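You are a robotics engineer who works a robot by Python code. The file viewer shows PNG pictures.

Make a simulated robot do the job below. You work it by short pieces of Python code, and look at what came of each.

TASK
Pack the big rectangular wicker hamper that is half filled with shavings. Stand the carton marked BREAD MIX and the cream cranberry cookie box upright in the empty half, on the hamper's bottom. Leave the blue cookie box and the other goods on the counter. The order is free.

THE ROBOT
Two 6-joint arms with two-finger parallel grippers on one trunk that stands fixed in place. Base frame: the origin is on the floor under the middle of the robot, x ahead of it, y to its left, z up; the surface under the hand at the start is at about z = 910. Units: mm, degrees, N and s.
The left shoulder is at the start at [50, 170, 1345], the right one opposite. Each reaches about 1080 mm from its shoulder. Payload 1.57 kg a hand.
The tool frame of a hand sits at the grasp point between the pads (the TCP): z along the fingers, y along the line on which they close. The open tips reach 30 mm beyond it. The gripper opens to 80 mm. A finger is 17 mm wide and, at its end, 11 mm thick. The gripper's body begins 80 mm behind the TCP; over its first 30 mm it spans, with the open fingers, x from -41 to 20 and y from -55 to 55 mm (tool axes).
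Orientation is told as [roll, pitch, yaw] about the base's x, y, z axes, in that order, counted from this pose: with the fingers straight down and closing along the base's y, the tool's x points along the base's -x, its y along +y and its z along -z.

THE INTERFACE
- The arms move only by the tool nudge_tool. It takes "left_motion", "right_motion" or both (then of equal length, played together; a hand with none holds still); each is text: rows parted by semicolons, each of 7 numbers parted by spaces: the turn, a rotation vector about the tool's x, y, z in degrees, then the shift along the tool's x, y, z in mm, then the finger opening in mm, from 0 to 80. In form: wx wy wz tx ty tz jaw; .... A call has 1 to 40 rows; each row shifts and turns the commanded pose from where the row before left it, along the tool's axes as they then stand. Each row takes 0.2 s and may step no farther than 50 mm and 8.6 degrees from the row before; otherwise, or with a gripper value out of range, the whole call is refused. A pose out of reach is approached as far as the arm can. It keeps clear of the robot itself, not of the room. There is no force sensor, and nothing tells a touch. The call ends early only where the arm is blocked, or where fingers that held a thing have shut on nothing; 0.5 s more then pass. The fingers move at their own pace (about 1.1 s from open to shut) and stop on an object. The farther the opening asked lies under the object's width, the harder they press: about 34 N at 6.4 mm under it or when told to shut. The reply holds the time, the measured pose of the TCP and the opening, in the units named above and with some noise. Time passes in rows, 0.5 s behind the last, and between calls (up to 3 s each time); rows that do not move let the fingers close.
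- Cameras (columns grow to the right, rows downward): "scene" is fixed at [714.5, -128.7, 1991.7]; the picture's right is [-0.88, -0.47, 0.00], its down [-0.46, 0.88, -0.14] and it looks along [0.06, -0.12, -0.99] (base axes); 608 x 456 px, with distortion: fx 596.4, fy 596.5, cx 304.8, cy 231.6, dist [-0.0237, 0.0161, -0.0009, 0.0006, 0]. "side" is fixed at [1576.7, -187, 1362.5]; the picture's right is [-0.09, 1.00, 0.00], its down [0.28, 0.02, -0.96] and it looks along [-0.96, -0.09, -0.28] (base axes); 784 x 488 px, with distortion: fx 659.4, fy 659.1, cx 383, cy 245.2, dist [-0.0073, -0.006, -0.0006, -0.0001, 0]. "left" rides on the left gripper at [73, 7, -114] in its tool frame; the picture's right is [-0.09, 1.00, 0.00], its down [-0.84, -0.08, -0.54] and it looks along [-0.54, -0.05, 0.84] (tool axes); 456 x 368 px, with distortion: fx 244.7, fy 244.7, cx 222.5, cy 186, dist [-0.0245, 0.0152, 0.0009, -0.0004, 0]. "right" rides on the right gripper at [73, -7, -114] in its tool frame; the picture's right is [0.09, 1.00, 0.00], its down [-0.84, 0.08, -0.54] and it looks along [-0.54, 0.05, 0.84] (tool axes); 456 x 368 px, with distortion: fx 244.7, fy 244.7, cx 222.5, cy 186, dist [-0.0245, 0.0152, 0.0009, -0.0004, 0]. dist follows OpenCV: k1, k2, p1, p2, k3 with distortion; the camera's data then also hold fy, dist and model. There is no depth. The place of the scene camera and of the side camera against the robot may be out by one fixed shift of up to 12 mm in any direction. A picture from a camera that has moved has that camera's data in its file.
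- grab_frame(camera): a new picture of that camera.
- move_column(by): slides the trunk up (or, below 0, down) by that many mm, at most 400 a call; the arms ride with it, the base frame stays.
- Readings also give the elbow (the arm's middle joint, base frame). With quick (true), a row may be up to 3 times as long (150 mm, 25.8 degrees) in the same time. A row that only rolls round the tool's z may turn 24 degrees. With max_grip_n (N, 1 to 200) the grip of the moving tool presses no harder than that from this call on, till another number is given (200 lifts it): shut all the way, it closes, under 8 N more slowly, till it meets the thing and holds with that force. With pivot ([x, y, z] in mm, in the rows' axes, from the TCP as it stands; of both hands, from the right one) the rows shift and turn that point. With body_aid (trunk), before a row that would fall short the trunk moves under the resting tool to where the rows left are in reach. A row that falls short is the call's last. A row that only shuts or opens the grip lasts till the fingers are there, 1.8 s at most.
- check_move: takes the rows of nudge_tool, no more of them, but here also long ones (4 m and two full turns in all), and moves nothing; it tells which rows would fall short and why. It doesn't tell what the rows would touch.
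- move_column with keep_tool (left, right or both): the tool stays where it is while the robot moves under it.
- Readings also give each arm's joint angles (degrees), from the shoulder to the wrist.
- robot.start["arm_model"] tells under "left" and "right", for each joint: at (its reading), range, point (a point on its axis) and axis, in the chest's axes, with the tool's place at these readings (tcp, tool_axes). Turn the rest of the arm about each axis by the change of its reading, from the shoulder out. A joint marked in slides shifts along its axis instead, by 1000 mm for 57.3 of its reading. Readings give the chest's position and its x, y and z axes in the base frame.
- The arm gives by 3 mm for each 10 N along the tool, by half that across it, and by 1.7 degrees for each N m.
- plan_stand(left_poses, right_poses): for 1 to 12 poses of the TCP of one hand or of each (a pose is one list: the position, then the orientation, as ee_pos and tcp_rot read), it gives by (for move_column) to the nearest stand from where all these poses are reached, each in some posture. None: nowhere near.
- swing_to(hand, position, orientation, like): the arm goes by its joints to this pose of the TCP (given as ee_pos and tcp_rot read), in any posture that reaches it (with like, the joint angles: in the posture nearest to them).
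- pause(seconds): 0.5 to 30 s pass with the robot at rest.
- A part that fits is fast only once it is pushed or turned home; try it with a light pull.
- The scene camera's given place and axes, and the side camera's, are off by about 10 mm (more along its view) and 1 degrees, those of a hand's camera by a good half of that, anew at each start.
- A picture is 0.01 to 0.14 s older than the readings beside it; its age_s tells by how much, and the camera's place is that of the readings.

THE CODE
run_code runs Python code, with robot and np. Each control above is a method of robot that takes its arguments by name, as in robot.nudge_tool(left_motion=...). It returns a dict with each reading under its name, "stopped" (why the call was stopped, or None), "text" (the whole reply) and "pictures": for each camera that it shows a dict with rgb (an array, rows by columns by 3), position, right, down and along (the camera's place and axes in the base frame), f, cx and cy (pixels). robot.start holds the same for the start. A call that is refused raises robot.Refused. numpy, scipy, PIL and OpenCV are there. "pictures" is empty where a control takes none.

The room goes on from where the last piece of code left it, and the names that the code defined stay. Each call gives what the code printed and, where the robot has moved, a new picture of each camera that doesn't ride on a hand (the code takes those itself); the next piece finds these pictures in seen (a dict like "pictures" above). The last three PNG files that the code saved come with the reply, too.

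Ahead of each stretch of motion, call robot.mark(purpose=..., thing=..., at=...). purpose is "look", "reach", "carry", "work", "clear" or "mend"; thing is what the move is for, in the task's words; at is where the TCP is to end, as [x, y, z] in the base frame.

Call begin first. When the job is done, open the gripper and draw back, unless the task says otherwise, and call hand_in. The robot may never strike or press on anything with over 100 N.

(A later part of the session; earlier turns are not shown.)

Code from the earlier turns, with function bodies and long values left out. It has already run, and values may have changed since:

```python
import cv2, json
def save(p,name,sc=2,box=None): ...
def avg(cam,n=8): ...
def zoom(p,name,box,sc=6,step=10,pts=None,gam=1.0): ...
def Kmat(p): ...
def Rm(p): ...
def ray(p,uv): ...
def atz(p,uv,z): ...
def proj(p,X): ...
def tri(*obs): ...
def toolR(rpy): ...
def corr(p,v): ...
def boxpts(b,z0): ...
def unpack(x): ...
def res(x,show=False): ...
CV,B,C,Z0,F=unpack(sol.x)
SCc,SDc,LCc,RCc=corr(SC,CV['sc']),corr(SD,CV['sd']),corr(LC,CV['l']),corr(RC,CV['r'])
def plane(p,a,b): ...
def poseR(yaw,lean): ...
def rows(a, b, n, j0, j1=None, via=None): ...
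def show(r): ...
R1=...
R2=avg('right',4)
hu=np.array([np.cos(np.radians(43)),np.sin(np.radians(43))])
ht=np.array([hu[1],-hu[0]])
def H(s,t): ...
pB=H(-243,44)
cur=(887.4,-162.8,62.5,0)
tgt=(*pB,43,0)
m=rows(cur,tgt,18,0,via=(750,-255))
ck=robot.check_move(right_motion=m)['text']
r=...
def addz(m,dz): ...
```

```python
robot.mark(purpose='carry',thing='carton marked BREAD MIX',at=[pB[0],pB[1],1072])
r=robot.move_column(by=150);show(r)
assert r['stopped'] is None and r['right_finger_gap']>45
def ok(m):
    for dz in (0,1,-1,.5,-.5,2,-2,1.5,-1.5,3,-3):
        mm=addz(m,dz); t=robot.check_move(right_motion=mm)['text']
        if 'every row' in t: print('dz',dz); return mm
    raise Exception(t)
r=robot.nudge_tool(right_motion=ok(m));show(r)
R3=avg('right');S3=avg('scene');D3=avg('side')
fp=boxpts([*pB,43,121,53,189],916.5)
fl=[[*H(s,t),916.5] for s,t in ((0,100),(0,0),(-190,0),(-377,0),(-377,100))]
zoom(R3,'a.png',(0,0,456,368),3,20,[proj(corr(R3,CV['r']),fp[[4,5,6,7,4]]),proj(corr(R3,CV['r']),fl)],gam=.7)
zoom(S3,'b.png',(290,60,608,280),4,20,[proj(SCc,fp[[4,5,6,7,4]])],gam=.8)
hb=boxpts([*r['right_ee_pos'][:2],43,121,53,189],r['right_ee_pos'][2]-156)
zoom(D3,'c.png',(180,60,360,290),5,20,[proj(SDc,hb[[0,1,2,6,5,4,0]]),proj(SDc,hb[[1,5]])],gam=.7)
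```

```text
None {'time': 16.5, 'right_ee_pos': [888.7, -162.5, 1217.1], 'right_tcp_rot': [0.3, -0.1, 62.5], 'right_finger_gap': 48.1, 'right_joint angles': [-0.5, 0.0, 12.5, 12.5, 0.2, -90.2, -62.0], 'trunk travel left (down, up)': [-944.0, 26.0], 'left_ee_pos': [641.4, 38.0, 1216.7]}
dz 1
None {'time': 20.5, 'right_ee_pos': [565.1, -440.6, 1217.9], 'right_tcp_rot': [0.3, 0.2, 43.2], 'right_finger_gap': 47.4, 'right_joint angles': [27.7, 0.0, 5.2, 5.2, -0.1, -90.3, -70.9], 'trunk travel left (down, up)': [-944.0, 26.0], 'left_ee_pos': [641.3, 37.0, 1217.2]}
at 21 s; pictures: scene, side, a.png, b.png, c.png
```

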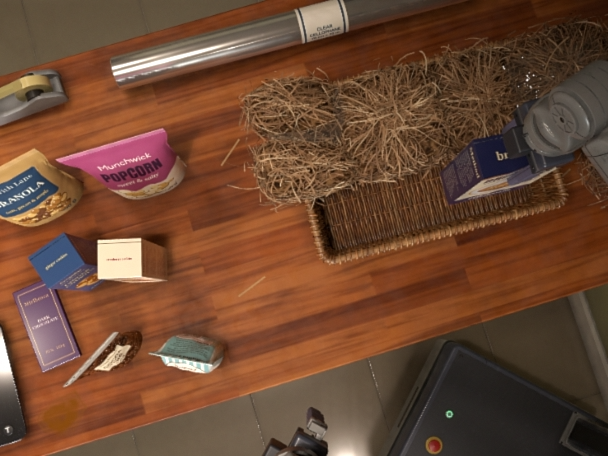

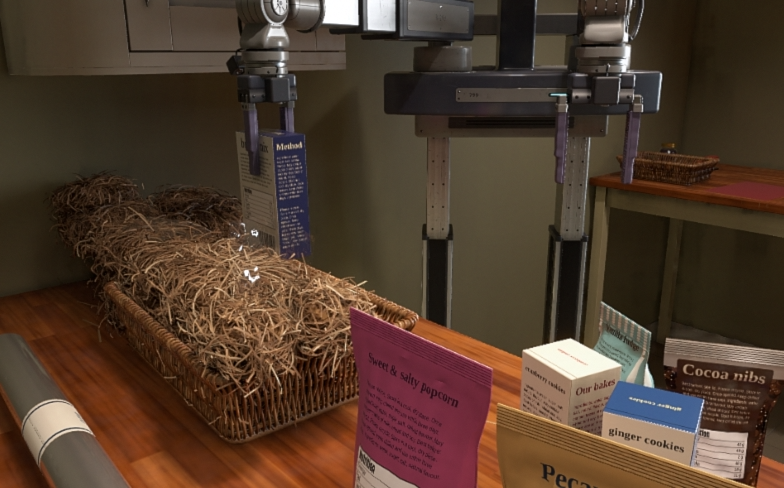

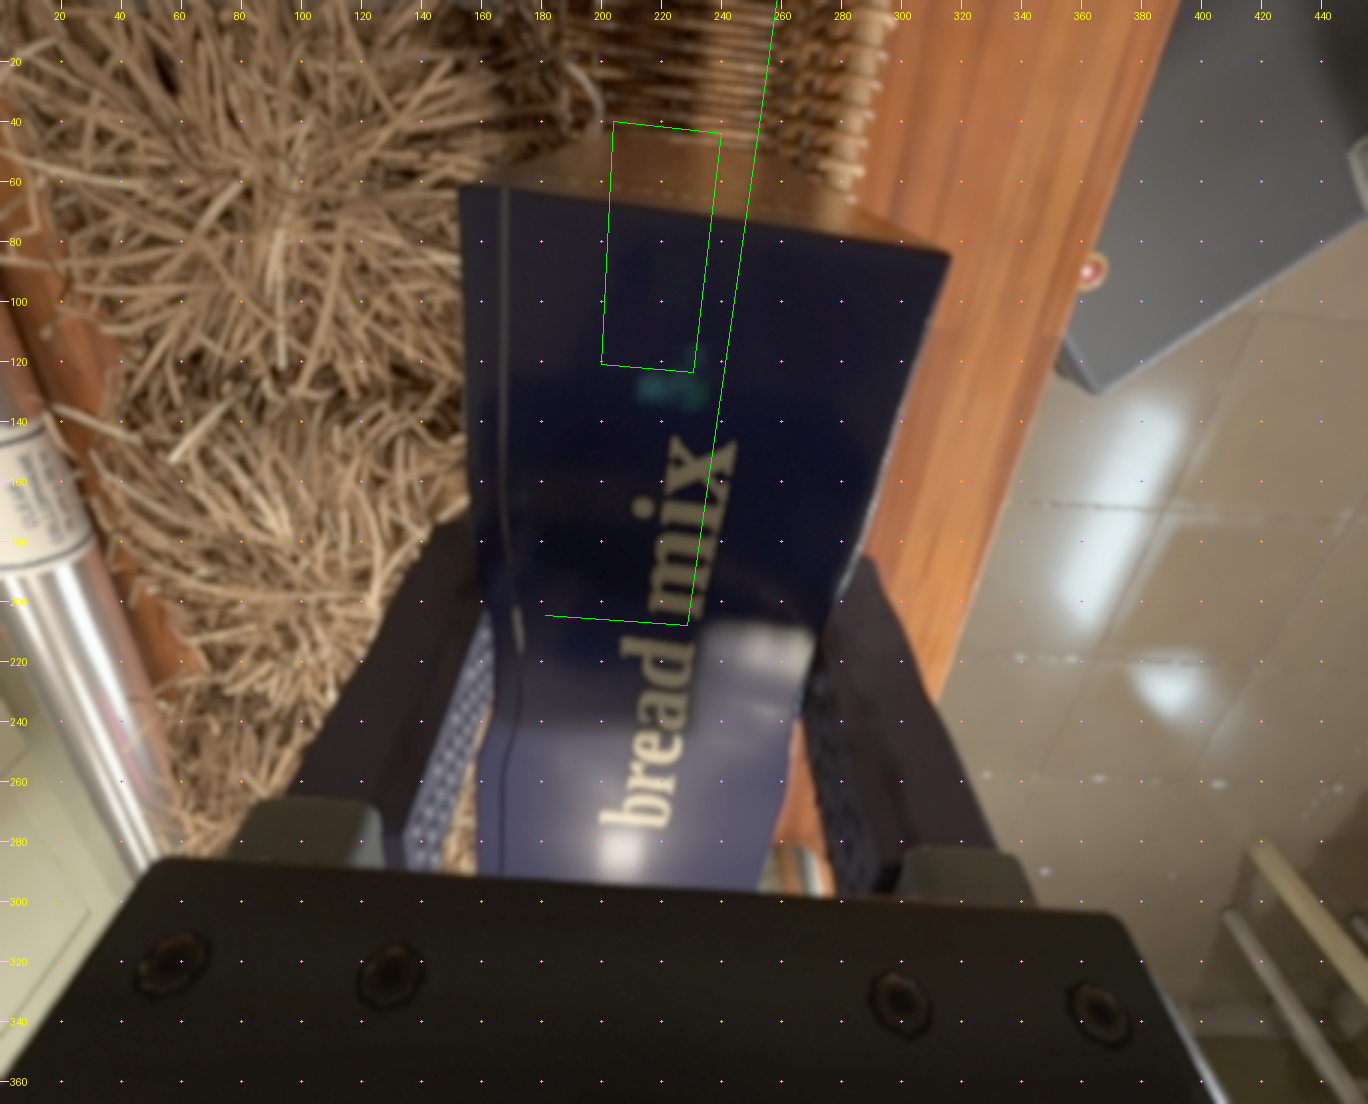

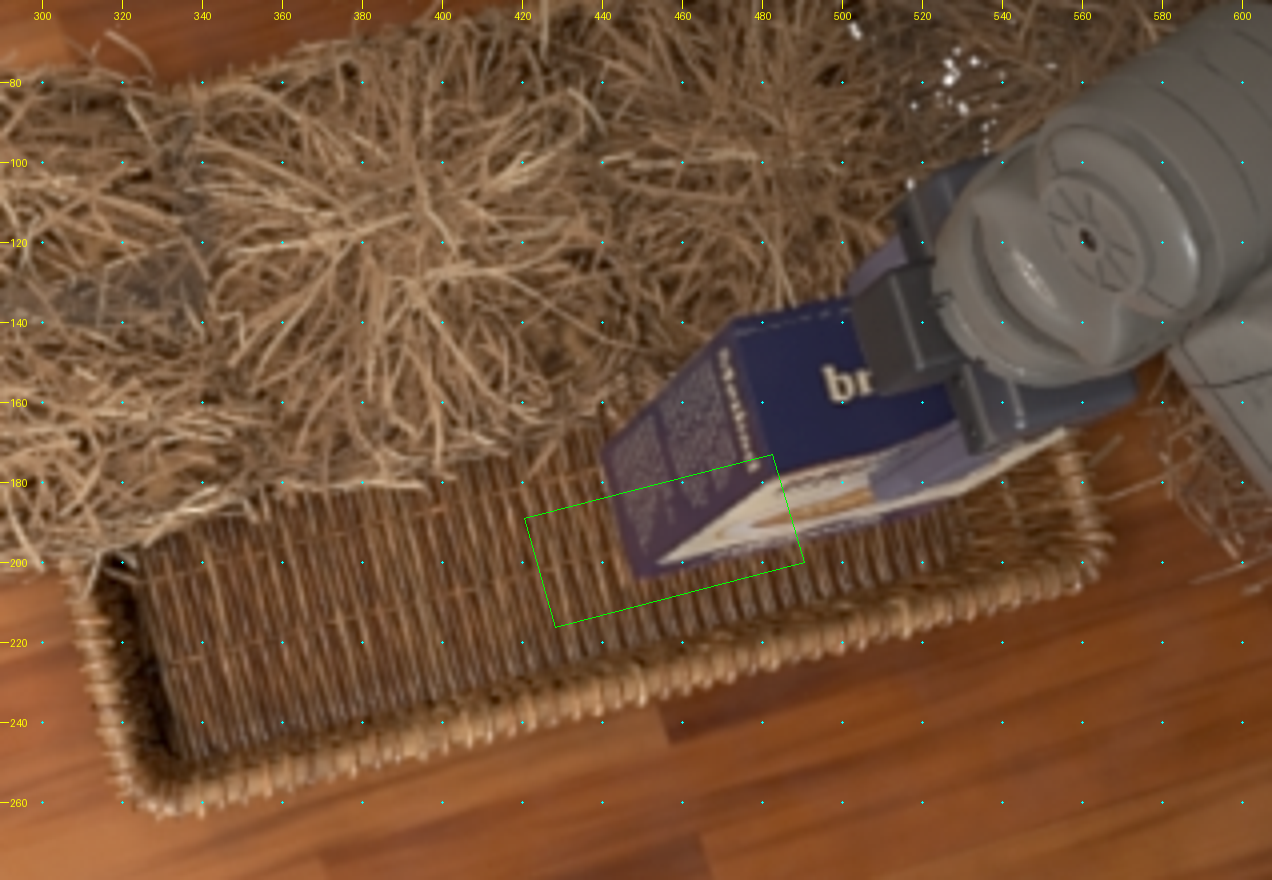

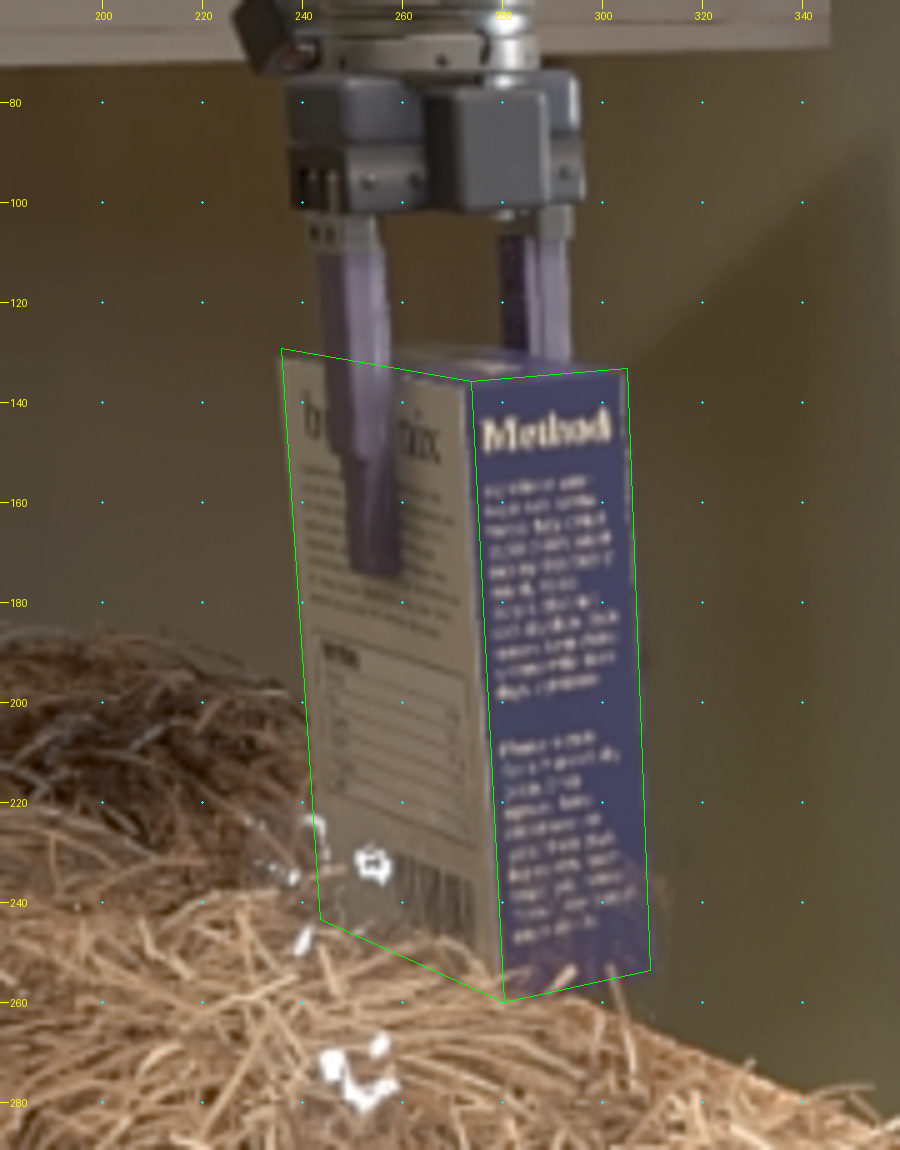

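```python
r=robot.move_column(by=-146);show(r)
R4=avg('right');S4=avg('scene');D4=avg('side')
print(R3['position'],R4['position'],R2['position'])
hb=boxpts([*r['right_ee_pos'][:2],43,121,53,189],r['right_ee_pos'][2]-156)
zoom(R4,'a.png',(0,0,456,368),3,20,gam=.7)
zoom(S4,'b.png',(390,100,590,250),6,20,[proj(SCc,hb[[7,6,5,1,2,6]])],gam=.8)
zoom(D4,'c.png',(200,140,360,300),6,20,[proj(SDc,hb[[0,1,2,6,5,4,0]]),proj(SDc,hb[[1,5]])],gam=.7)
```

```text
None {'time': 26.6, 'right_ee_pos': [563.4, -441.3, 1073.9], 'right_tcp_rot': [0.2, 0.2, 43.2], 'right_finger_gap': 47.3, 'right_joint angles': [27.7, 0.0, 5.2, 5.2, -0.1, -90.2, -70.9], 'trunk travel left (down, up)': [-798.0, 172.0], 'left_ee_pos': [639.6, 38.6, 1073.5]}
[ 515.4 -497.8 1330.5] [ 515.8 -495.6 1187.2] [ 858.5 -231.9 1181.4]
at 27 s; pictures: scene, side, a.png, b.png, c.png
```

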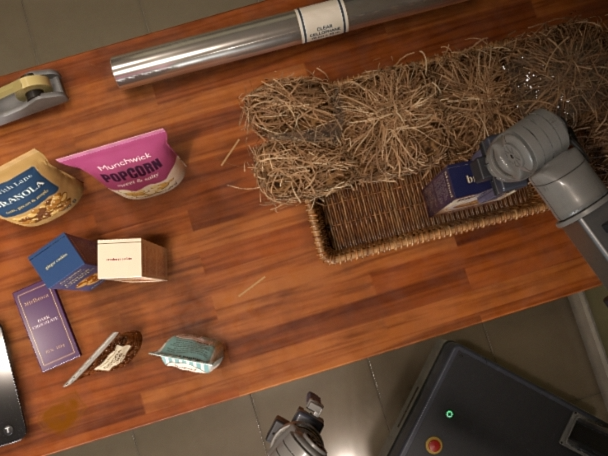

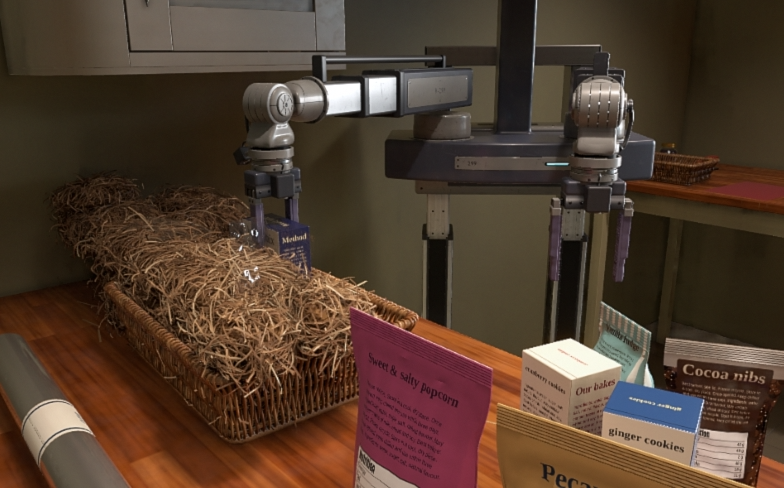

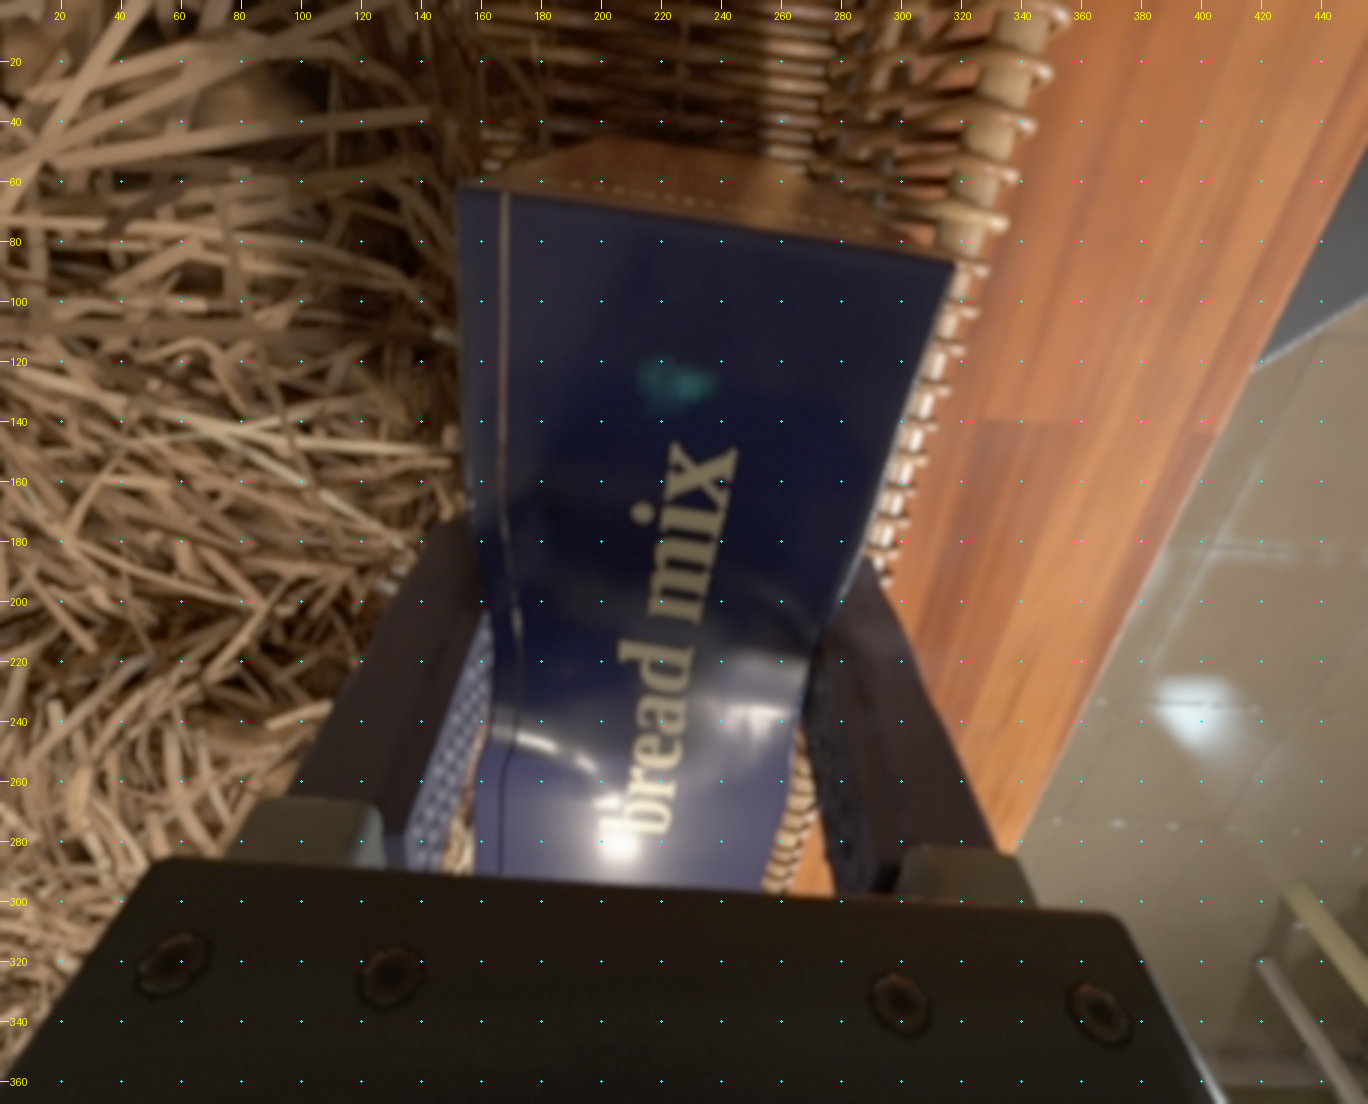

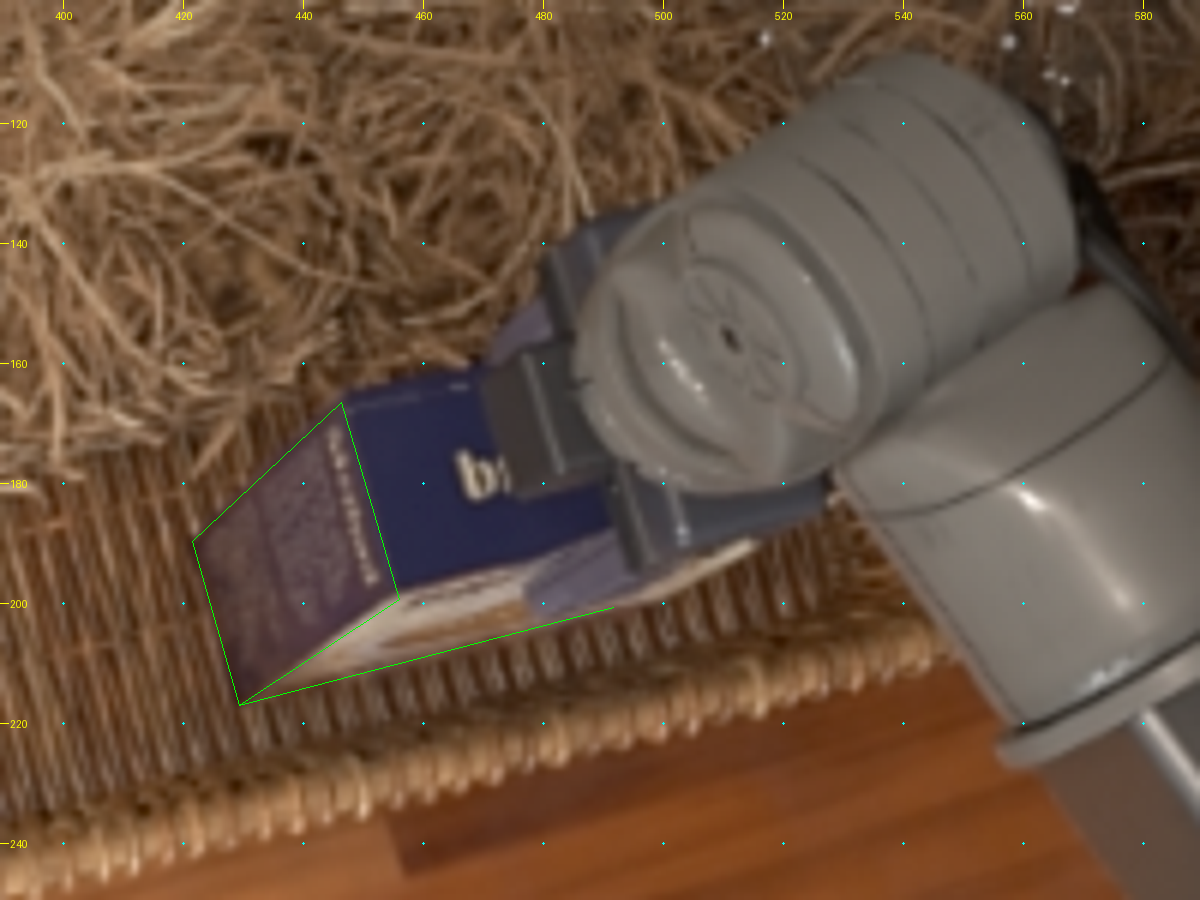

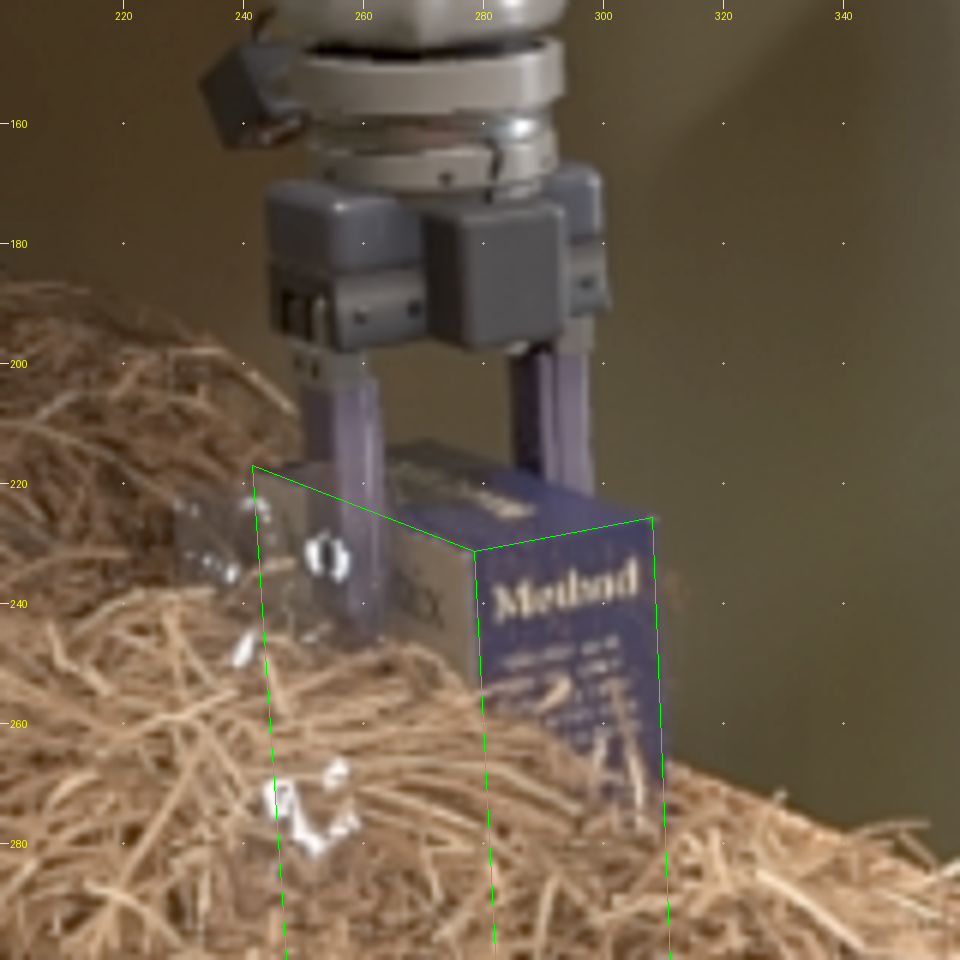

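```python
R5=avg('right');print(R5['position'])
def flow(a,b,pts):
    g=lambda p: cv2.cvtColor(p['rgb'],cv2.COLOR_RGB2GRAY).astype(np.float32)
    A,Bb=g(a),g(b);out=[]
    for x,y in pts:
        T=cv2.resize(A[y-10:y+10,x-10:x+10],None,fx=5,fy=5,interpolation=cv2.INTER_CUBIC);I=cv2.resize(Bb[y-25:y+25,x-25:x+25],None,fx=5,fy=5,interpolation=cv2.INTER_CUBIC)
        _,mx,_,loc=cv2.minMaxLoc(cv2.matchTemplate(I,T,cv2.TM_CCOEFF_NORMED));out.append((loc[0]/5-15,loc[1]/5-15,mx))
    return np.array(out)
pts=[(233,155),(225,180),(220,220),(215,235)]
print(flow(R3,R4,pts));print(flow(R3,R5,pts))
```

```text
[ 514.3 -494.8 1188. ]
[[ 0.   2.2  1. ]
 [-0.2  1.8  1. ]
 [-0.6  1.4  1. ]
 [-0.2  1.6  0.9]]
[[-0.2  2.   1. ]
 [-0.6  2.   1. ]
 [-0.2  1.6  1. ]
 [-0.2  2.   1. ]]
at 31 s; pictures: none, as the robot has not moved
```

```python
robot.mark(purpose='clear',thing='carton marked BREAD MIX',at=[564,-441,1155])
r=robot.nudge_tool(right_motion="0 0 0 0 0 0 70");show(r)
r=robot.move_column(by=84);show(r)
assert r['stopped'] is None and r['right_finger_gap']>66
cur=(564.3,-441,43.15,0); tgt=(1002.2,-56.5,31.1,28)
m=ok(rows(cur,tgt,21,80))
robot.mark(purpose='reach',thing='cream cranberry cookie box',at=[1002,-56.5,1062])
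r=robot.nudge_tool(right_motion=m);show(r)
R6=avg('right');S6=avg('scene');D6=avg('side')
cp=boxpts(C,Z0);Rc=corr(R6,CV['r'])
tp=np.array(r['right_ee_pos']);TR=toolR(r['right_tcp_rot'])
fing=[proj(Rc,[tp+TR@[x,y,0]-[0,0,tp[2]-1090] for x in(-12,12)]) for y in(-40,40)]
zoom(R6,'a.png',(0,0,456,368),3,20,[proj(Rc,cp[[0,1,2,3,0]])]+fing,gam=.9)
zoom(S6,'b.png',(390,100,590,250),6,20,gam=.8)
```

```text
None {'time': 31.6, 'right_ee_pos': [564.0, -440.9, 1071.2], 'right_tcp_rot': [0.2, -0.3, 43.2], 'right_finger_gap': 69.8, 'right_joint angles': [27.9, 0.0, 5.2, 5.2, 0.2, -90.1, -71.0], 'trunk travel left (down, up)': [-798.0, 172.0], 'left_ee_pos': [640.4, 36.8, 1071.1]}
None {'time': 33.1, 'right_ee_pos': [564.3, -439.8, 1157.3], 'right_tcp_rot': [0.2, -0.3, 43.2], 'right_finger_gap': 69.8, 'right_joint angles': [27.9, 0.0, 5.2, 5.2, 0.2, -90.1, -71.0], 'trunk travel left (down, up)': [-882.0, 88.0], 'left_ee_pos': [641.0, 36.2, 1155.4]}
dz 1
None {'time': 38.3, 'right_ee_pos': [1002.1, -56.7, 1180.2], 'right_tcp_rot': [0.0, -28.0, 31.0], 'right_finger_gap': 80.0, 'right_joint angles': [-4.0, 0.0, 13.3, 13.3, 13.6, -65.2, -30.0], 'trunk travel left (down, up)': [-882.0, 88.0], 'left_ee_pos': [640.2, 38.4, 1156.0]}
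at 38 s; pictures: scene, side, a.png, b.png
```

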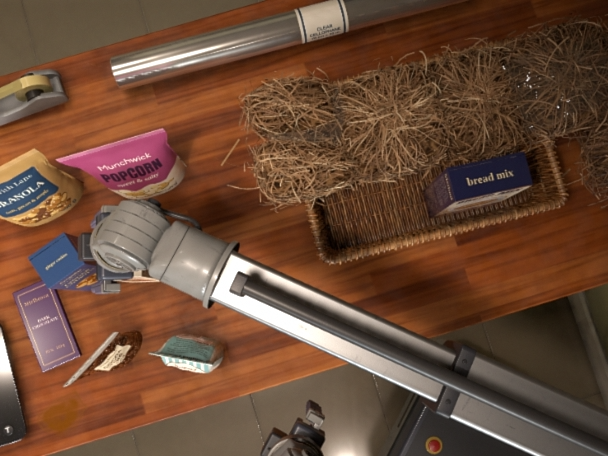

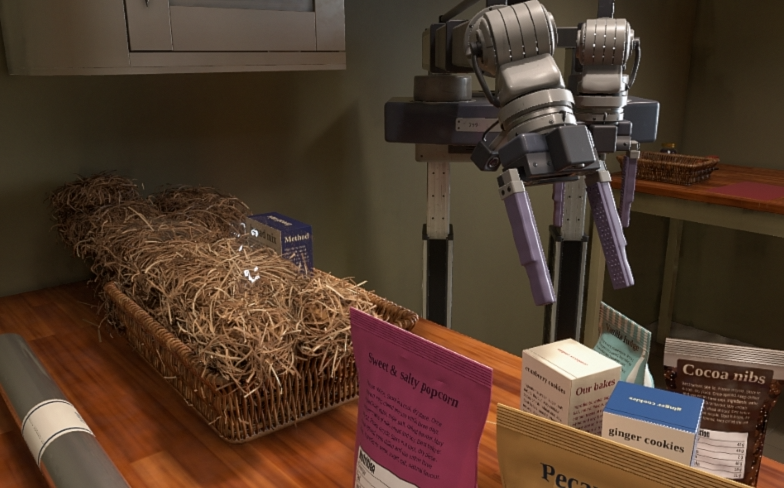

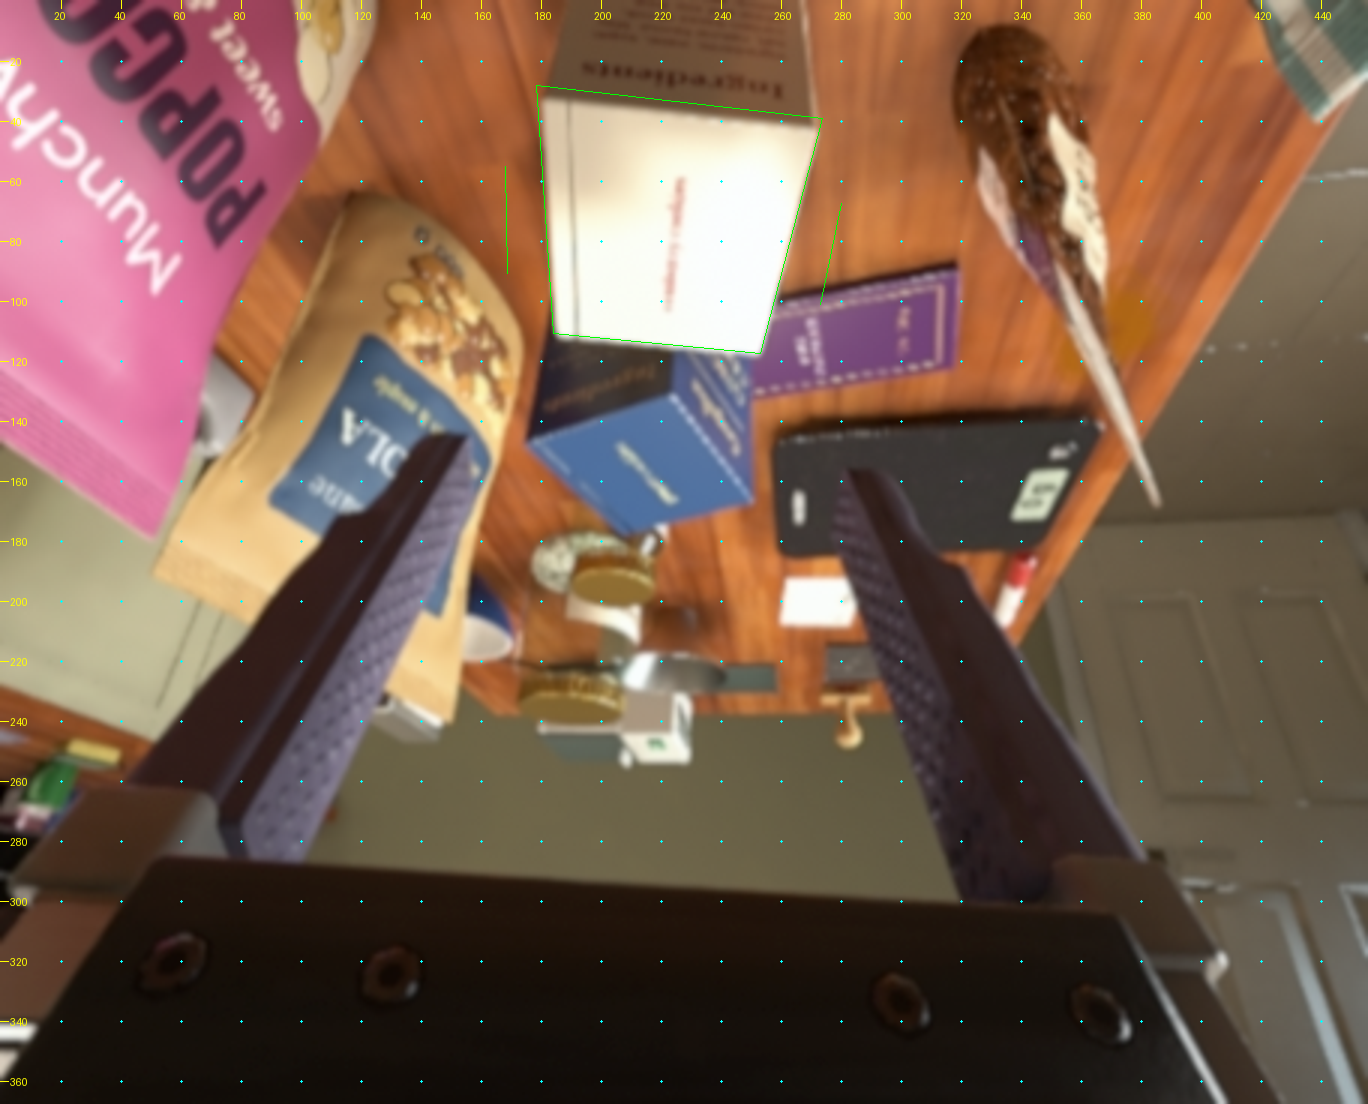

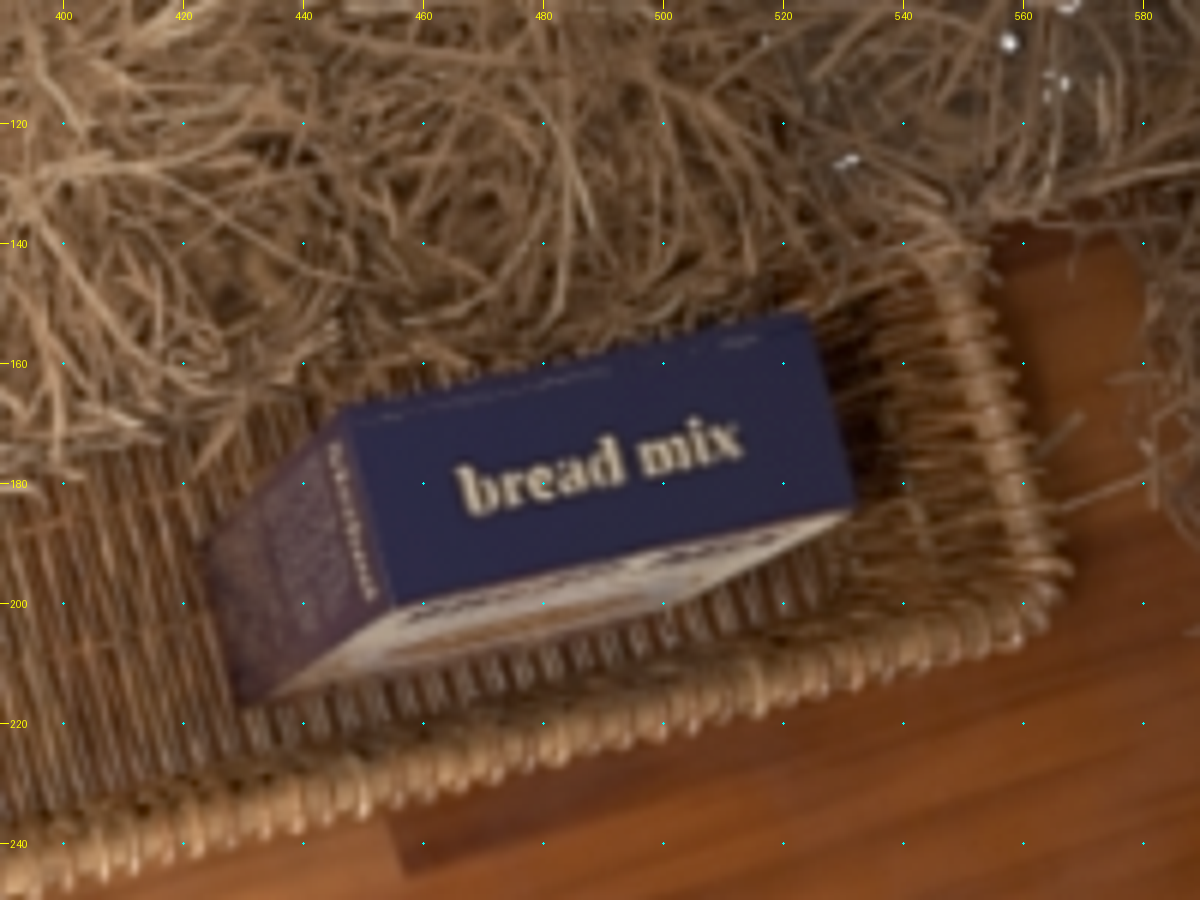

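```python
r=robot.move_column(by=-120);show(r)
assert r['stopped'] is None
r=robot.nudge_tool(right_motion="0 0 0 0 0 0 0",max_grip_n=13);show(r)
R7=avg('right');print(R7['position']);zoom(R7,'a.png',(0,0,456,368),2,20)
```

```text
None {'time': 40.2, 'right_ee_pos': [1002.0, -55.8, 1061.7], 'right_tcp_rot': [0.1, -27.9, 31.0], 'right_finger_gap': 80.0, 'right_joint angles': [-4.0, 0.0, 13.3, 13.3, 13.6, -65.3, -30.0], 'trunk travel left (down, up)': [-762.0, 208.0], 'left_ee_pos': [640.9, 37.1, 1035.8]}
None {'time': 42.8, 'right_ee_pos': [1002.2, -56.3, 1061.5], 'right_tcp_rot': [0.3, -27.9, 31.0], 'right_finger_gap': 52.2, 'right_joint angles': [-3.9, 0.0, 13.3, 13.3, 13.8, -65.4, -30.0], 'trunk travel left (down, up)': [-762.0, 208.0], 'left_ee_pos': [640.5, 37.3, 1035.6]}
[ 903.5 -125.  1127.2]
at 43 s; pictures: scene, side, a.png
```

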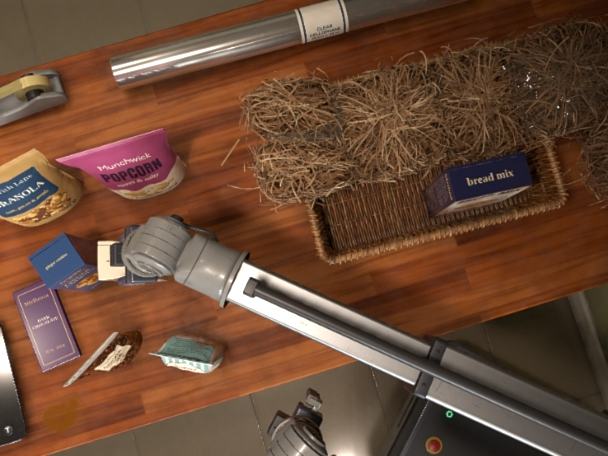

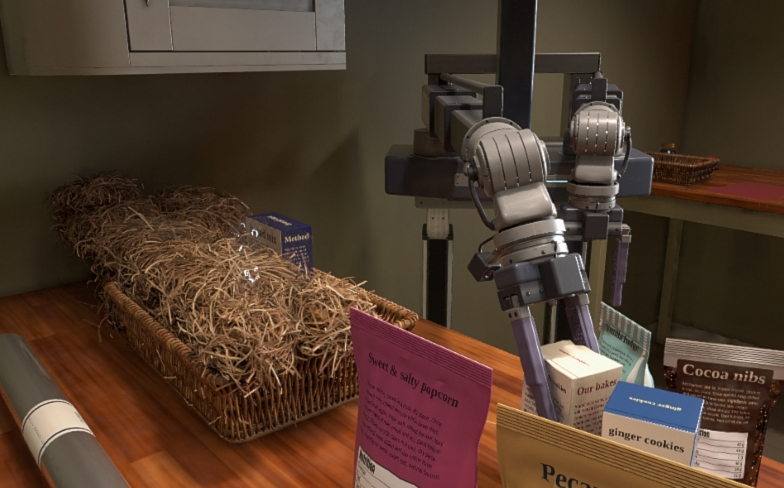

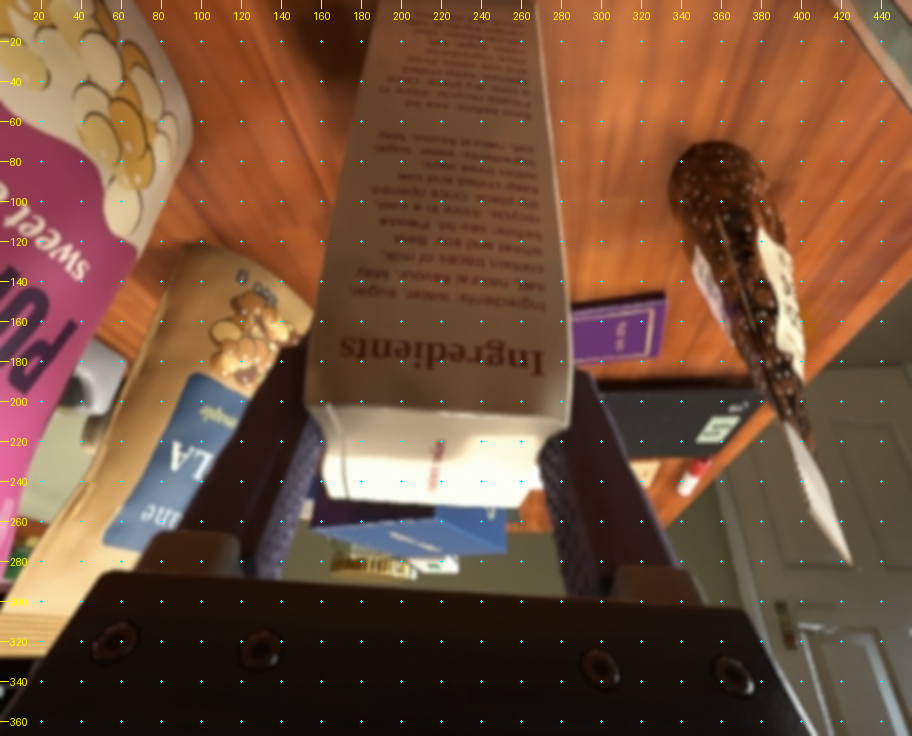

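```python
pC=H(-78,45);print(pC)
robot.mark(purpose='carry',thing='cream cranberry cookie box',at=[pC[0],pC[1],1067])
r=robot.nudge_tool(right_motion="0 0 0 0 0 0 0",max_grip_n=9);show(r)
R7=avg('right',4)
r=robot.move_column(by=152);show(r)
R8=avg('right',4);pts=[(190,175),(255,180),(230,100),(215,30)];f=flow(R7,R8,pts);print(f)
assert r['stopped'] is None and r['right_finger_gap']>45 and np.abs(f[:2,:2]).max()<10
cur=(1002.1,-56.3,31.0,28); tgt=(*pC,43,28)
r=robot.nudge_tool(right_motion=ok(rows(cur,tgt,19,0,via=(830,-185))));show(r)
R9=avg('right');S9=avg('scene');D9=avg('side');print(flow(R7,R9,pts))
fp=boxpts([*pC,43,67,59,179],917)
hb=boxpts([*r['right_ee_pos'][:2],43,67,59,179],r['right_ee_pos'][2]-150)
zoom(R9,'a.png',(0,0,456,368),2,20,gam=.7)
zoom(S9,'b.png',(290,120,550,290),5,20,[proj(SCc,fp[[4,5,6,7,4]])],gam=.8)
zoom(D9,'c.png',(230,70,410,320),5,20,[proj(SDc,hb[[0,1,2,6,5,4,0]]),proj(SDc,hb[[1,5]])],gam=.7)
```

```text
[ 686.7 -329.9]
None {'time': 44.0, 'right_ee_pos': [1002.0, -55.3, 1061.5], 'right_tcp_rot': [0.2, -27.9, 31.0], 'right_finger_gap': 51.0, 'right_joint angles': [-4.0, 0.0, 13.3, 13.3, 13.6, -65.3, -29.9], 'trunk travel left (down, up)': [-762.0, 208.0], 'left_ee_pos': [640.5, 37.3, 1035.6]}
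None {'time': 46.2, 'right_ee_pos': [1001.7, -55.7, 1214.0], 'right_tcp_rot': [0.1, -28.0, 31.0], 'right_finger_gap': 51.0, 'right_joint angles': [-4.0, 0.0, 13.3, 13.3, 13.6, -65.3, -29.9], 'trunk travel left (down, up)': [-914.0, 56.0], 'left_ee_pos': [640.9, 37.9, 1188.4]}
[[ 0.  -1.   1. ]
 [ 0.  -1.2  1. ]
 [ 0.  -0.6  1. ]
 [ 0.2  0.4  0.9]]
dz 0
None {'time': 50.6, 'right_ee_pos': [684.2, -329.6, 1213.1], 'right_tcp_rot': [0.2, -28.1, 42.8], 'right_finger_gap': 50.9, 'right_joint angles': [22.4, 0.0, 5.8, 5.8, 25.9, -78.7, -67.7], 'trunk travel left (down, up)': [-914.0, 56.0], 'left_ee_pos': [640.0, 36.2, 1188.7]}
[[-0.2 -1.2  1. ]
 [-0.2 -0.8  1. ]
 [ 0.   0.   0.9]
 [ 0.6  1.2  0.8]]
at 51 s; pictures: scene, side, a.png, b.png, c.png
```

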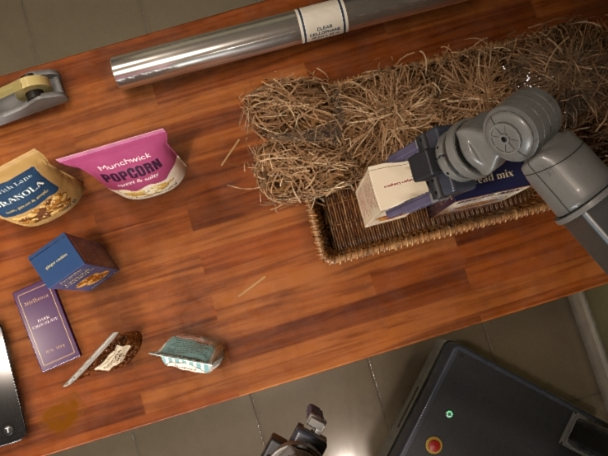

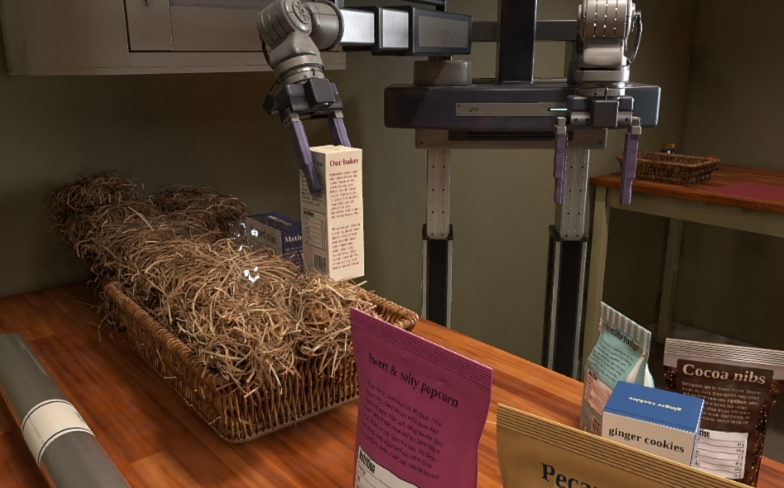

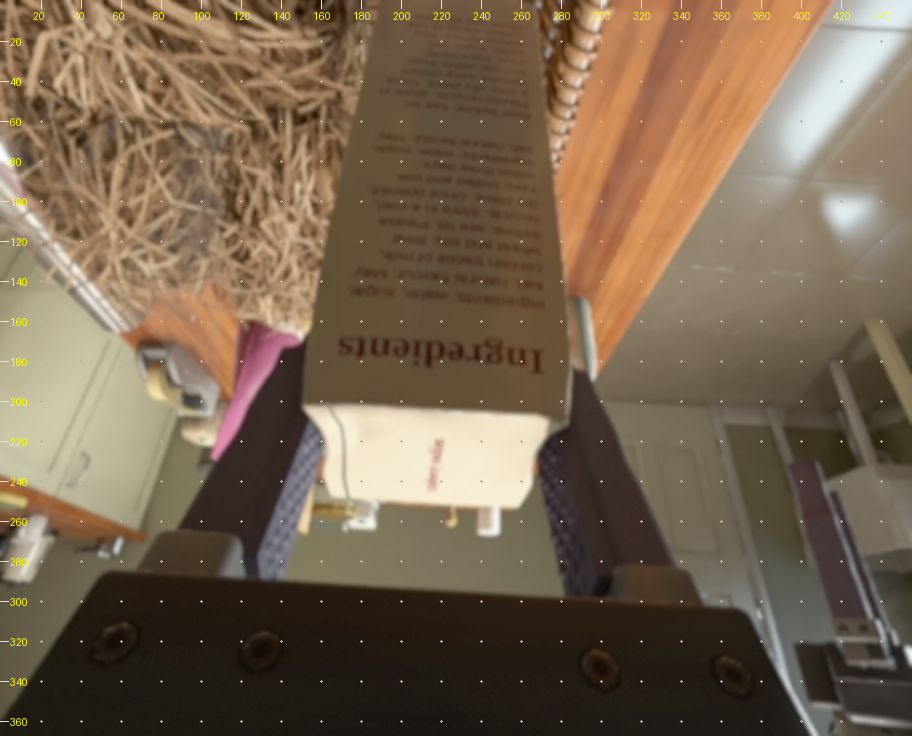

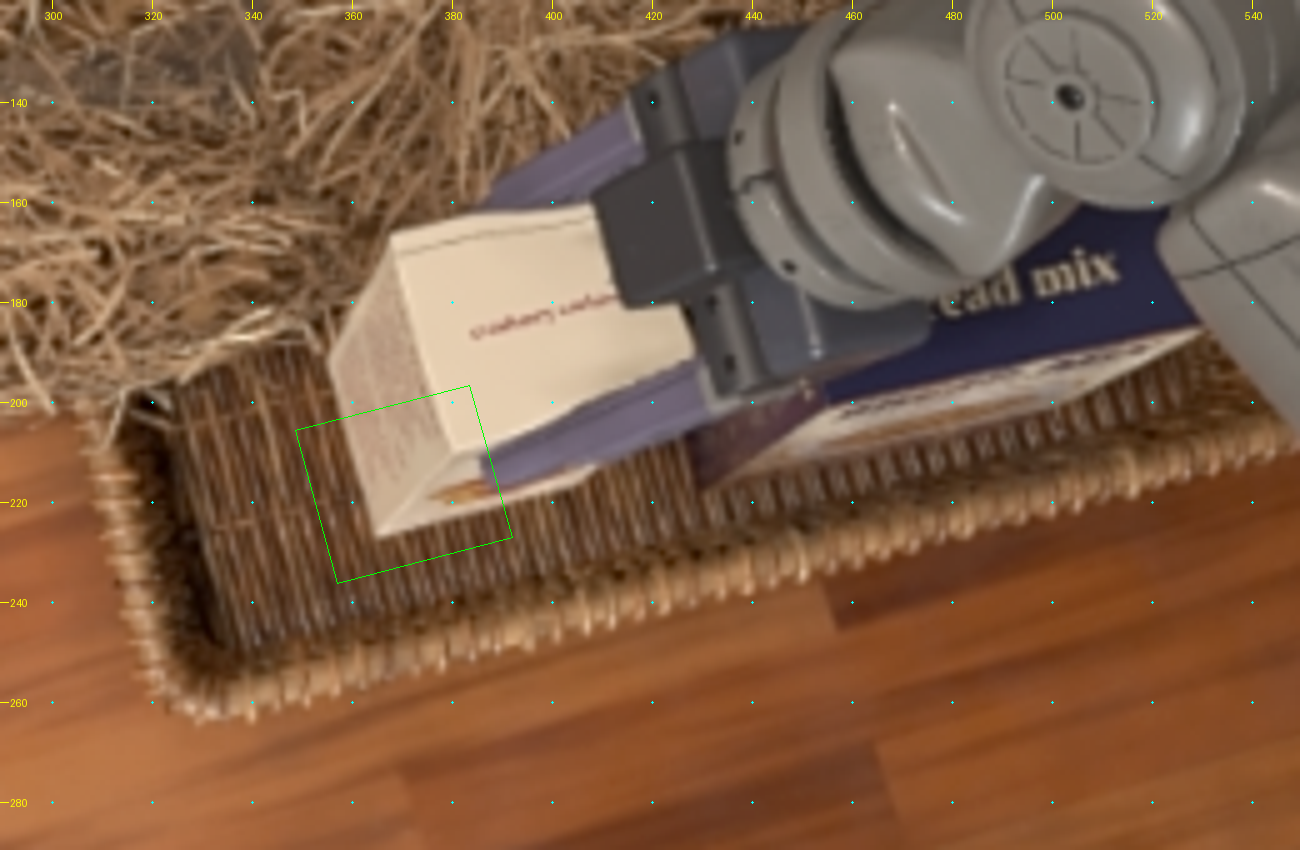

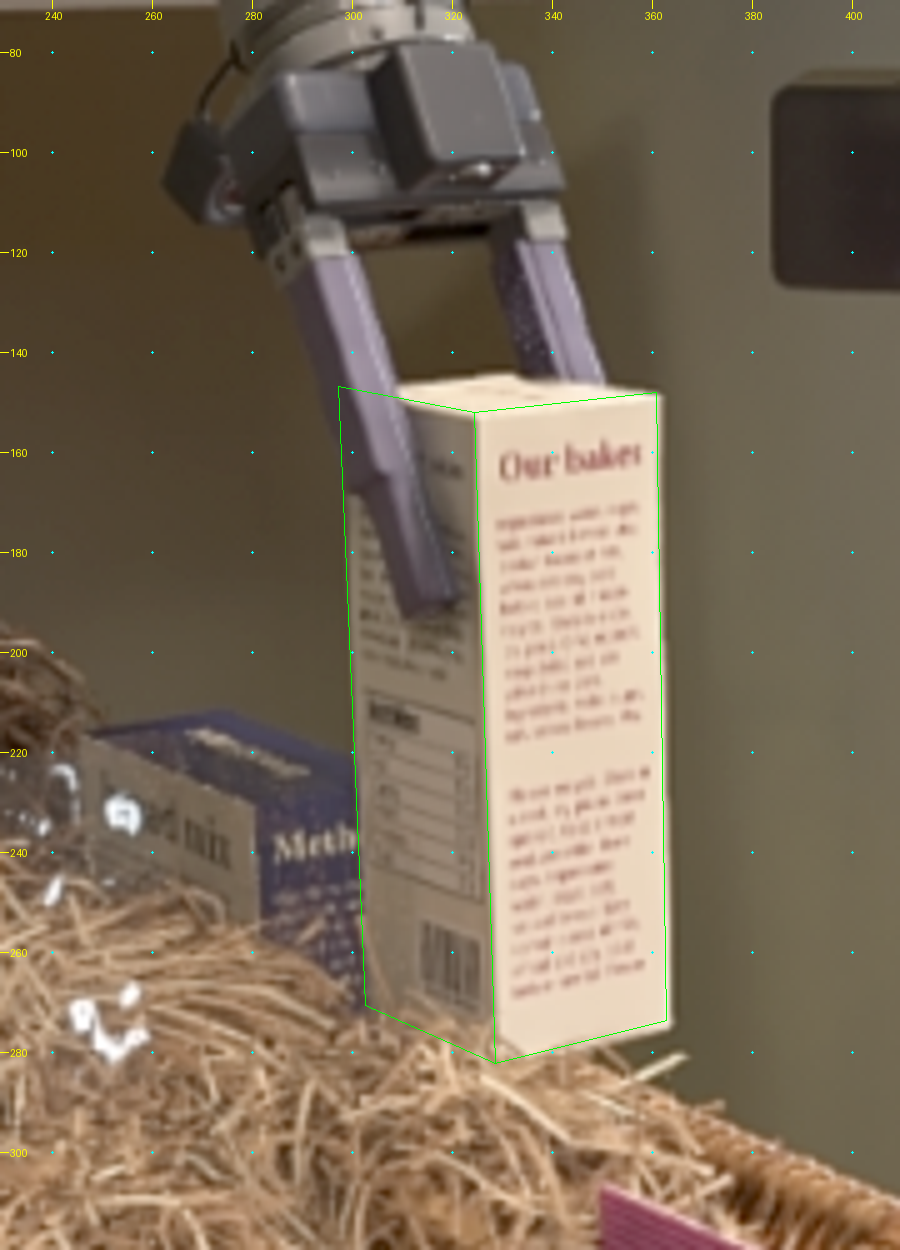

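```python
r=robot.move_column(by=-147);show(r)
R10=avg('right');print(R10['position'],R9['position']);print(flow(R9,R10,pts))
S10=avg('scene')
hb=boxpts([*r['right_ee_pos'][:2],43,67,59,179],917)
zoom(S10,'b.png',(290,120,550,290),5,20,[proj(SCc,hb[[7,6,5,1,2,6]])],gam=.8)
```

```text
None {'time': 56.6, 'right_ee_pos': [683.2, -329.8, 1068.7], 'right_tcp_rot': [0.1, -28.1, 42.8], 'right_finger_gap': 50.8, 'right_joint angles': [22.4, 0.0, 5.8, 5.8, 25.9, -78.7, -67.7], 'trunk travel left (down, up)': [-767.0, 203.0], 'left_ee_pos': [638.8, 37.0, 1042.2]}
[ 600.8 -415.6 1132.8] [ 602.1 -416.2 1279.2]
[[-0.8  0.6  1. ]
 [-0.4  0.8  1. ]
 [-0.6  1.2  0.9]
 [14.2  1.8  0.6]]
at 57 s; pictures: scene, side, b.png
```

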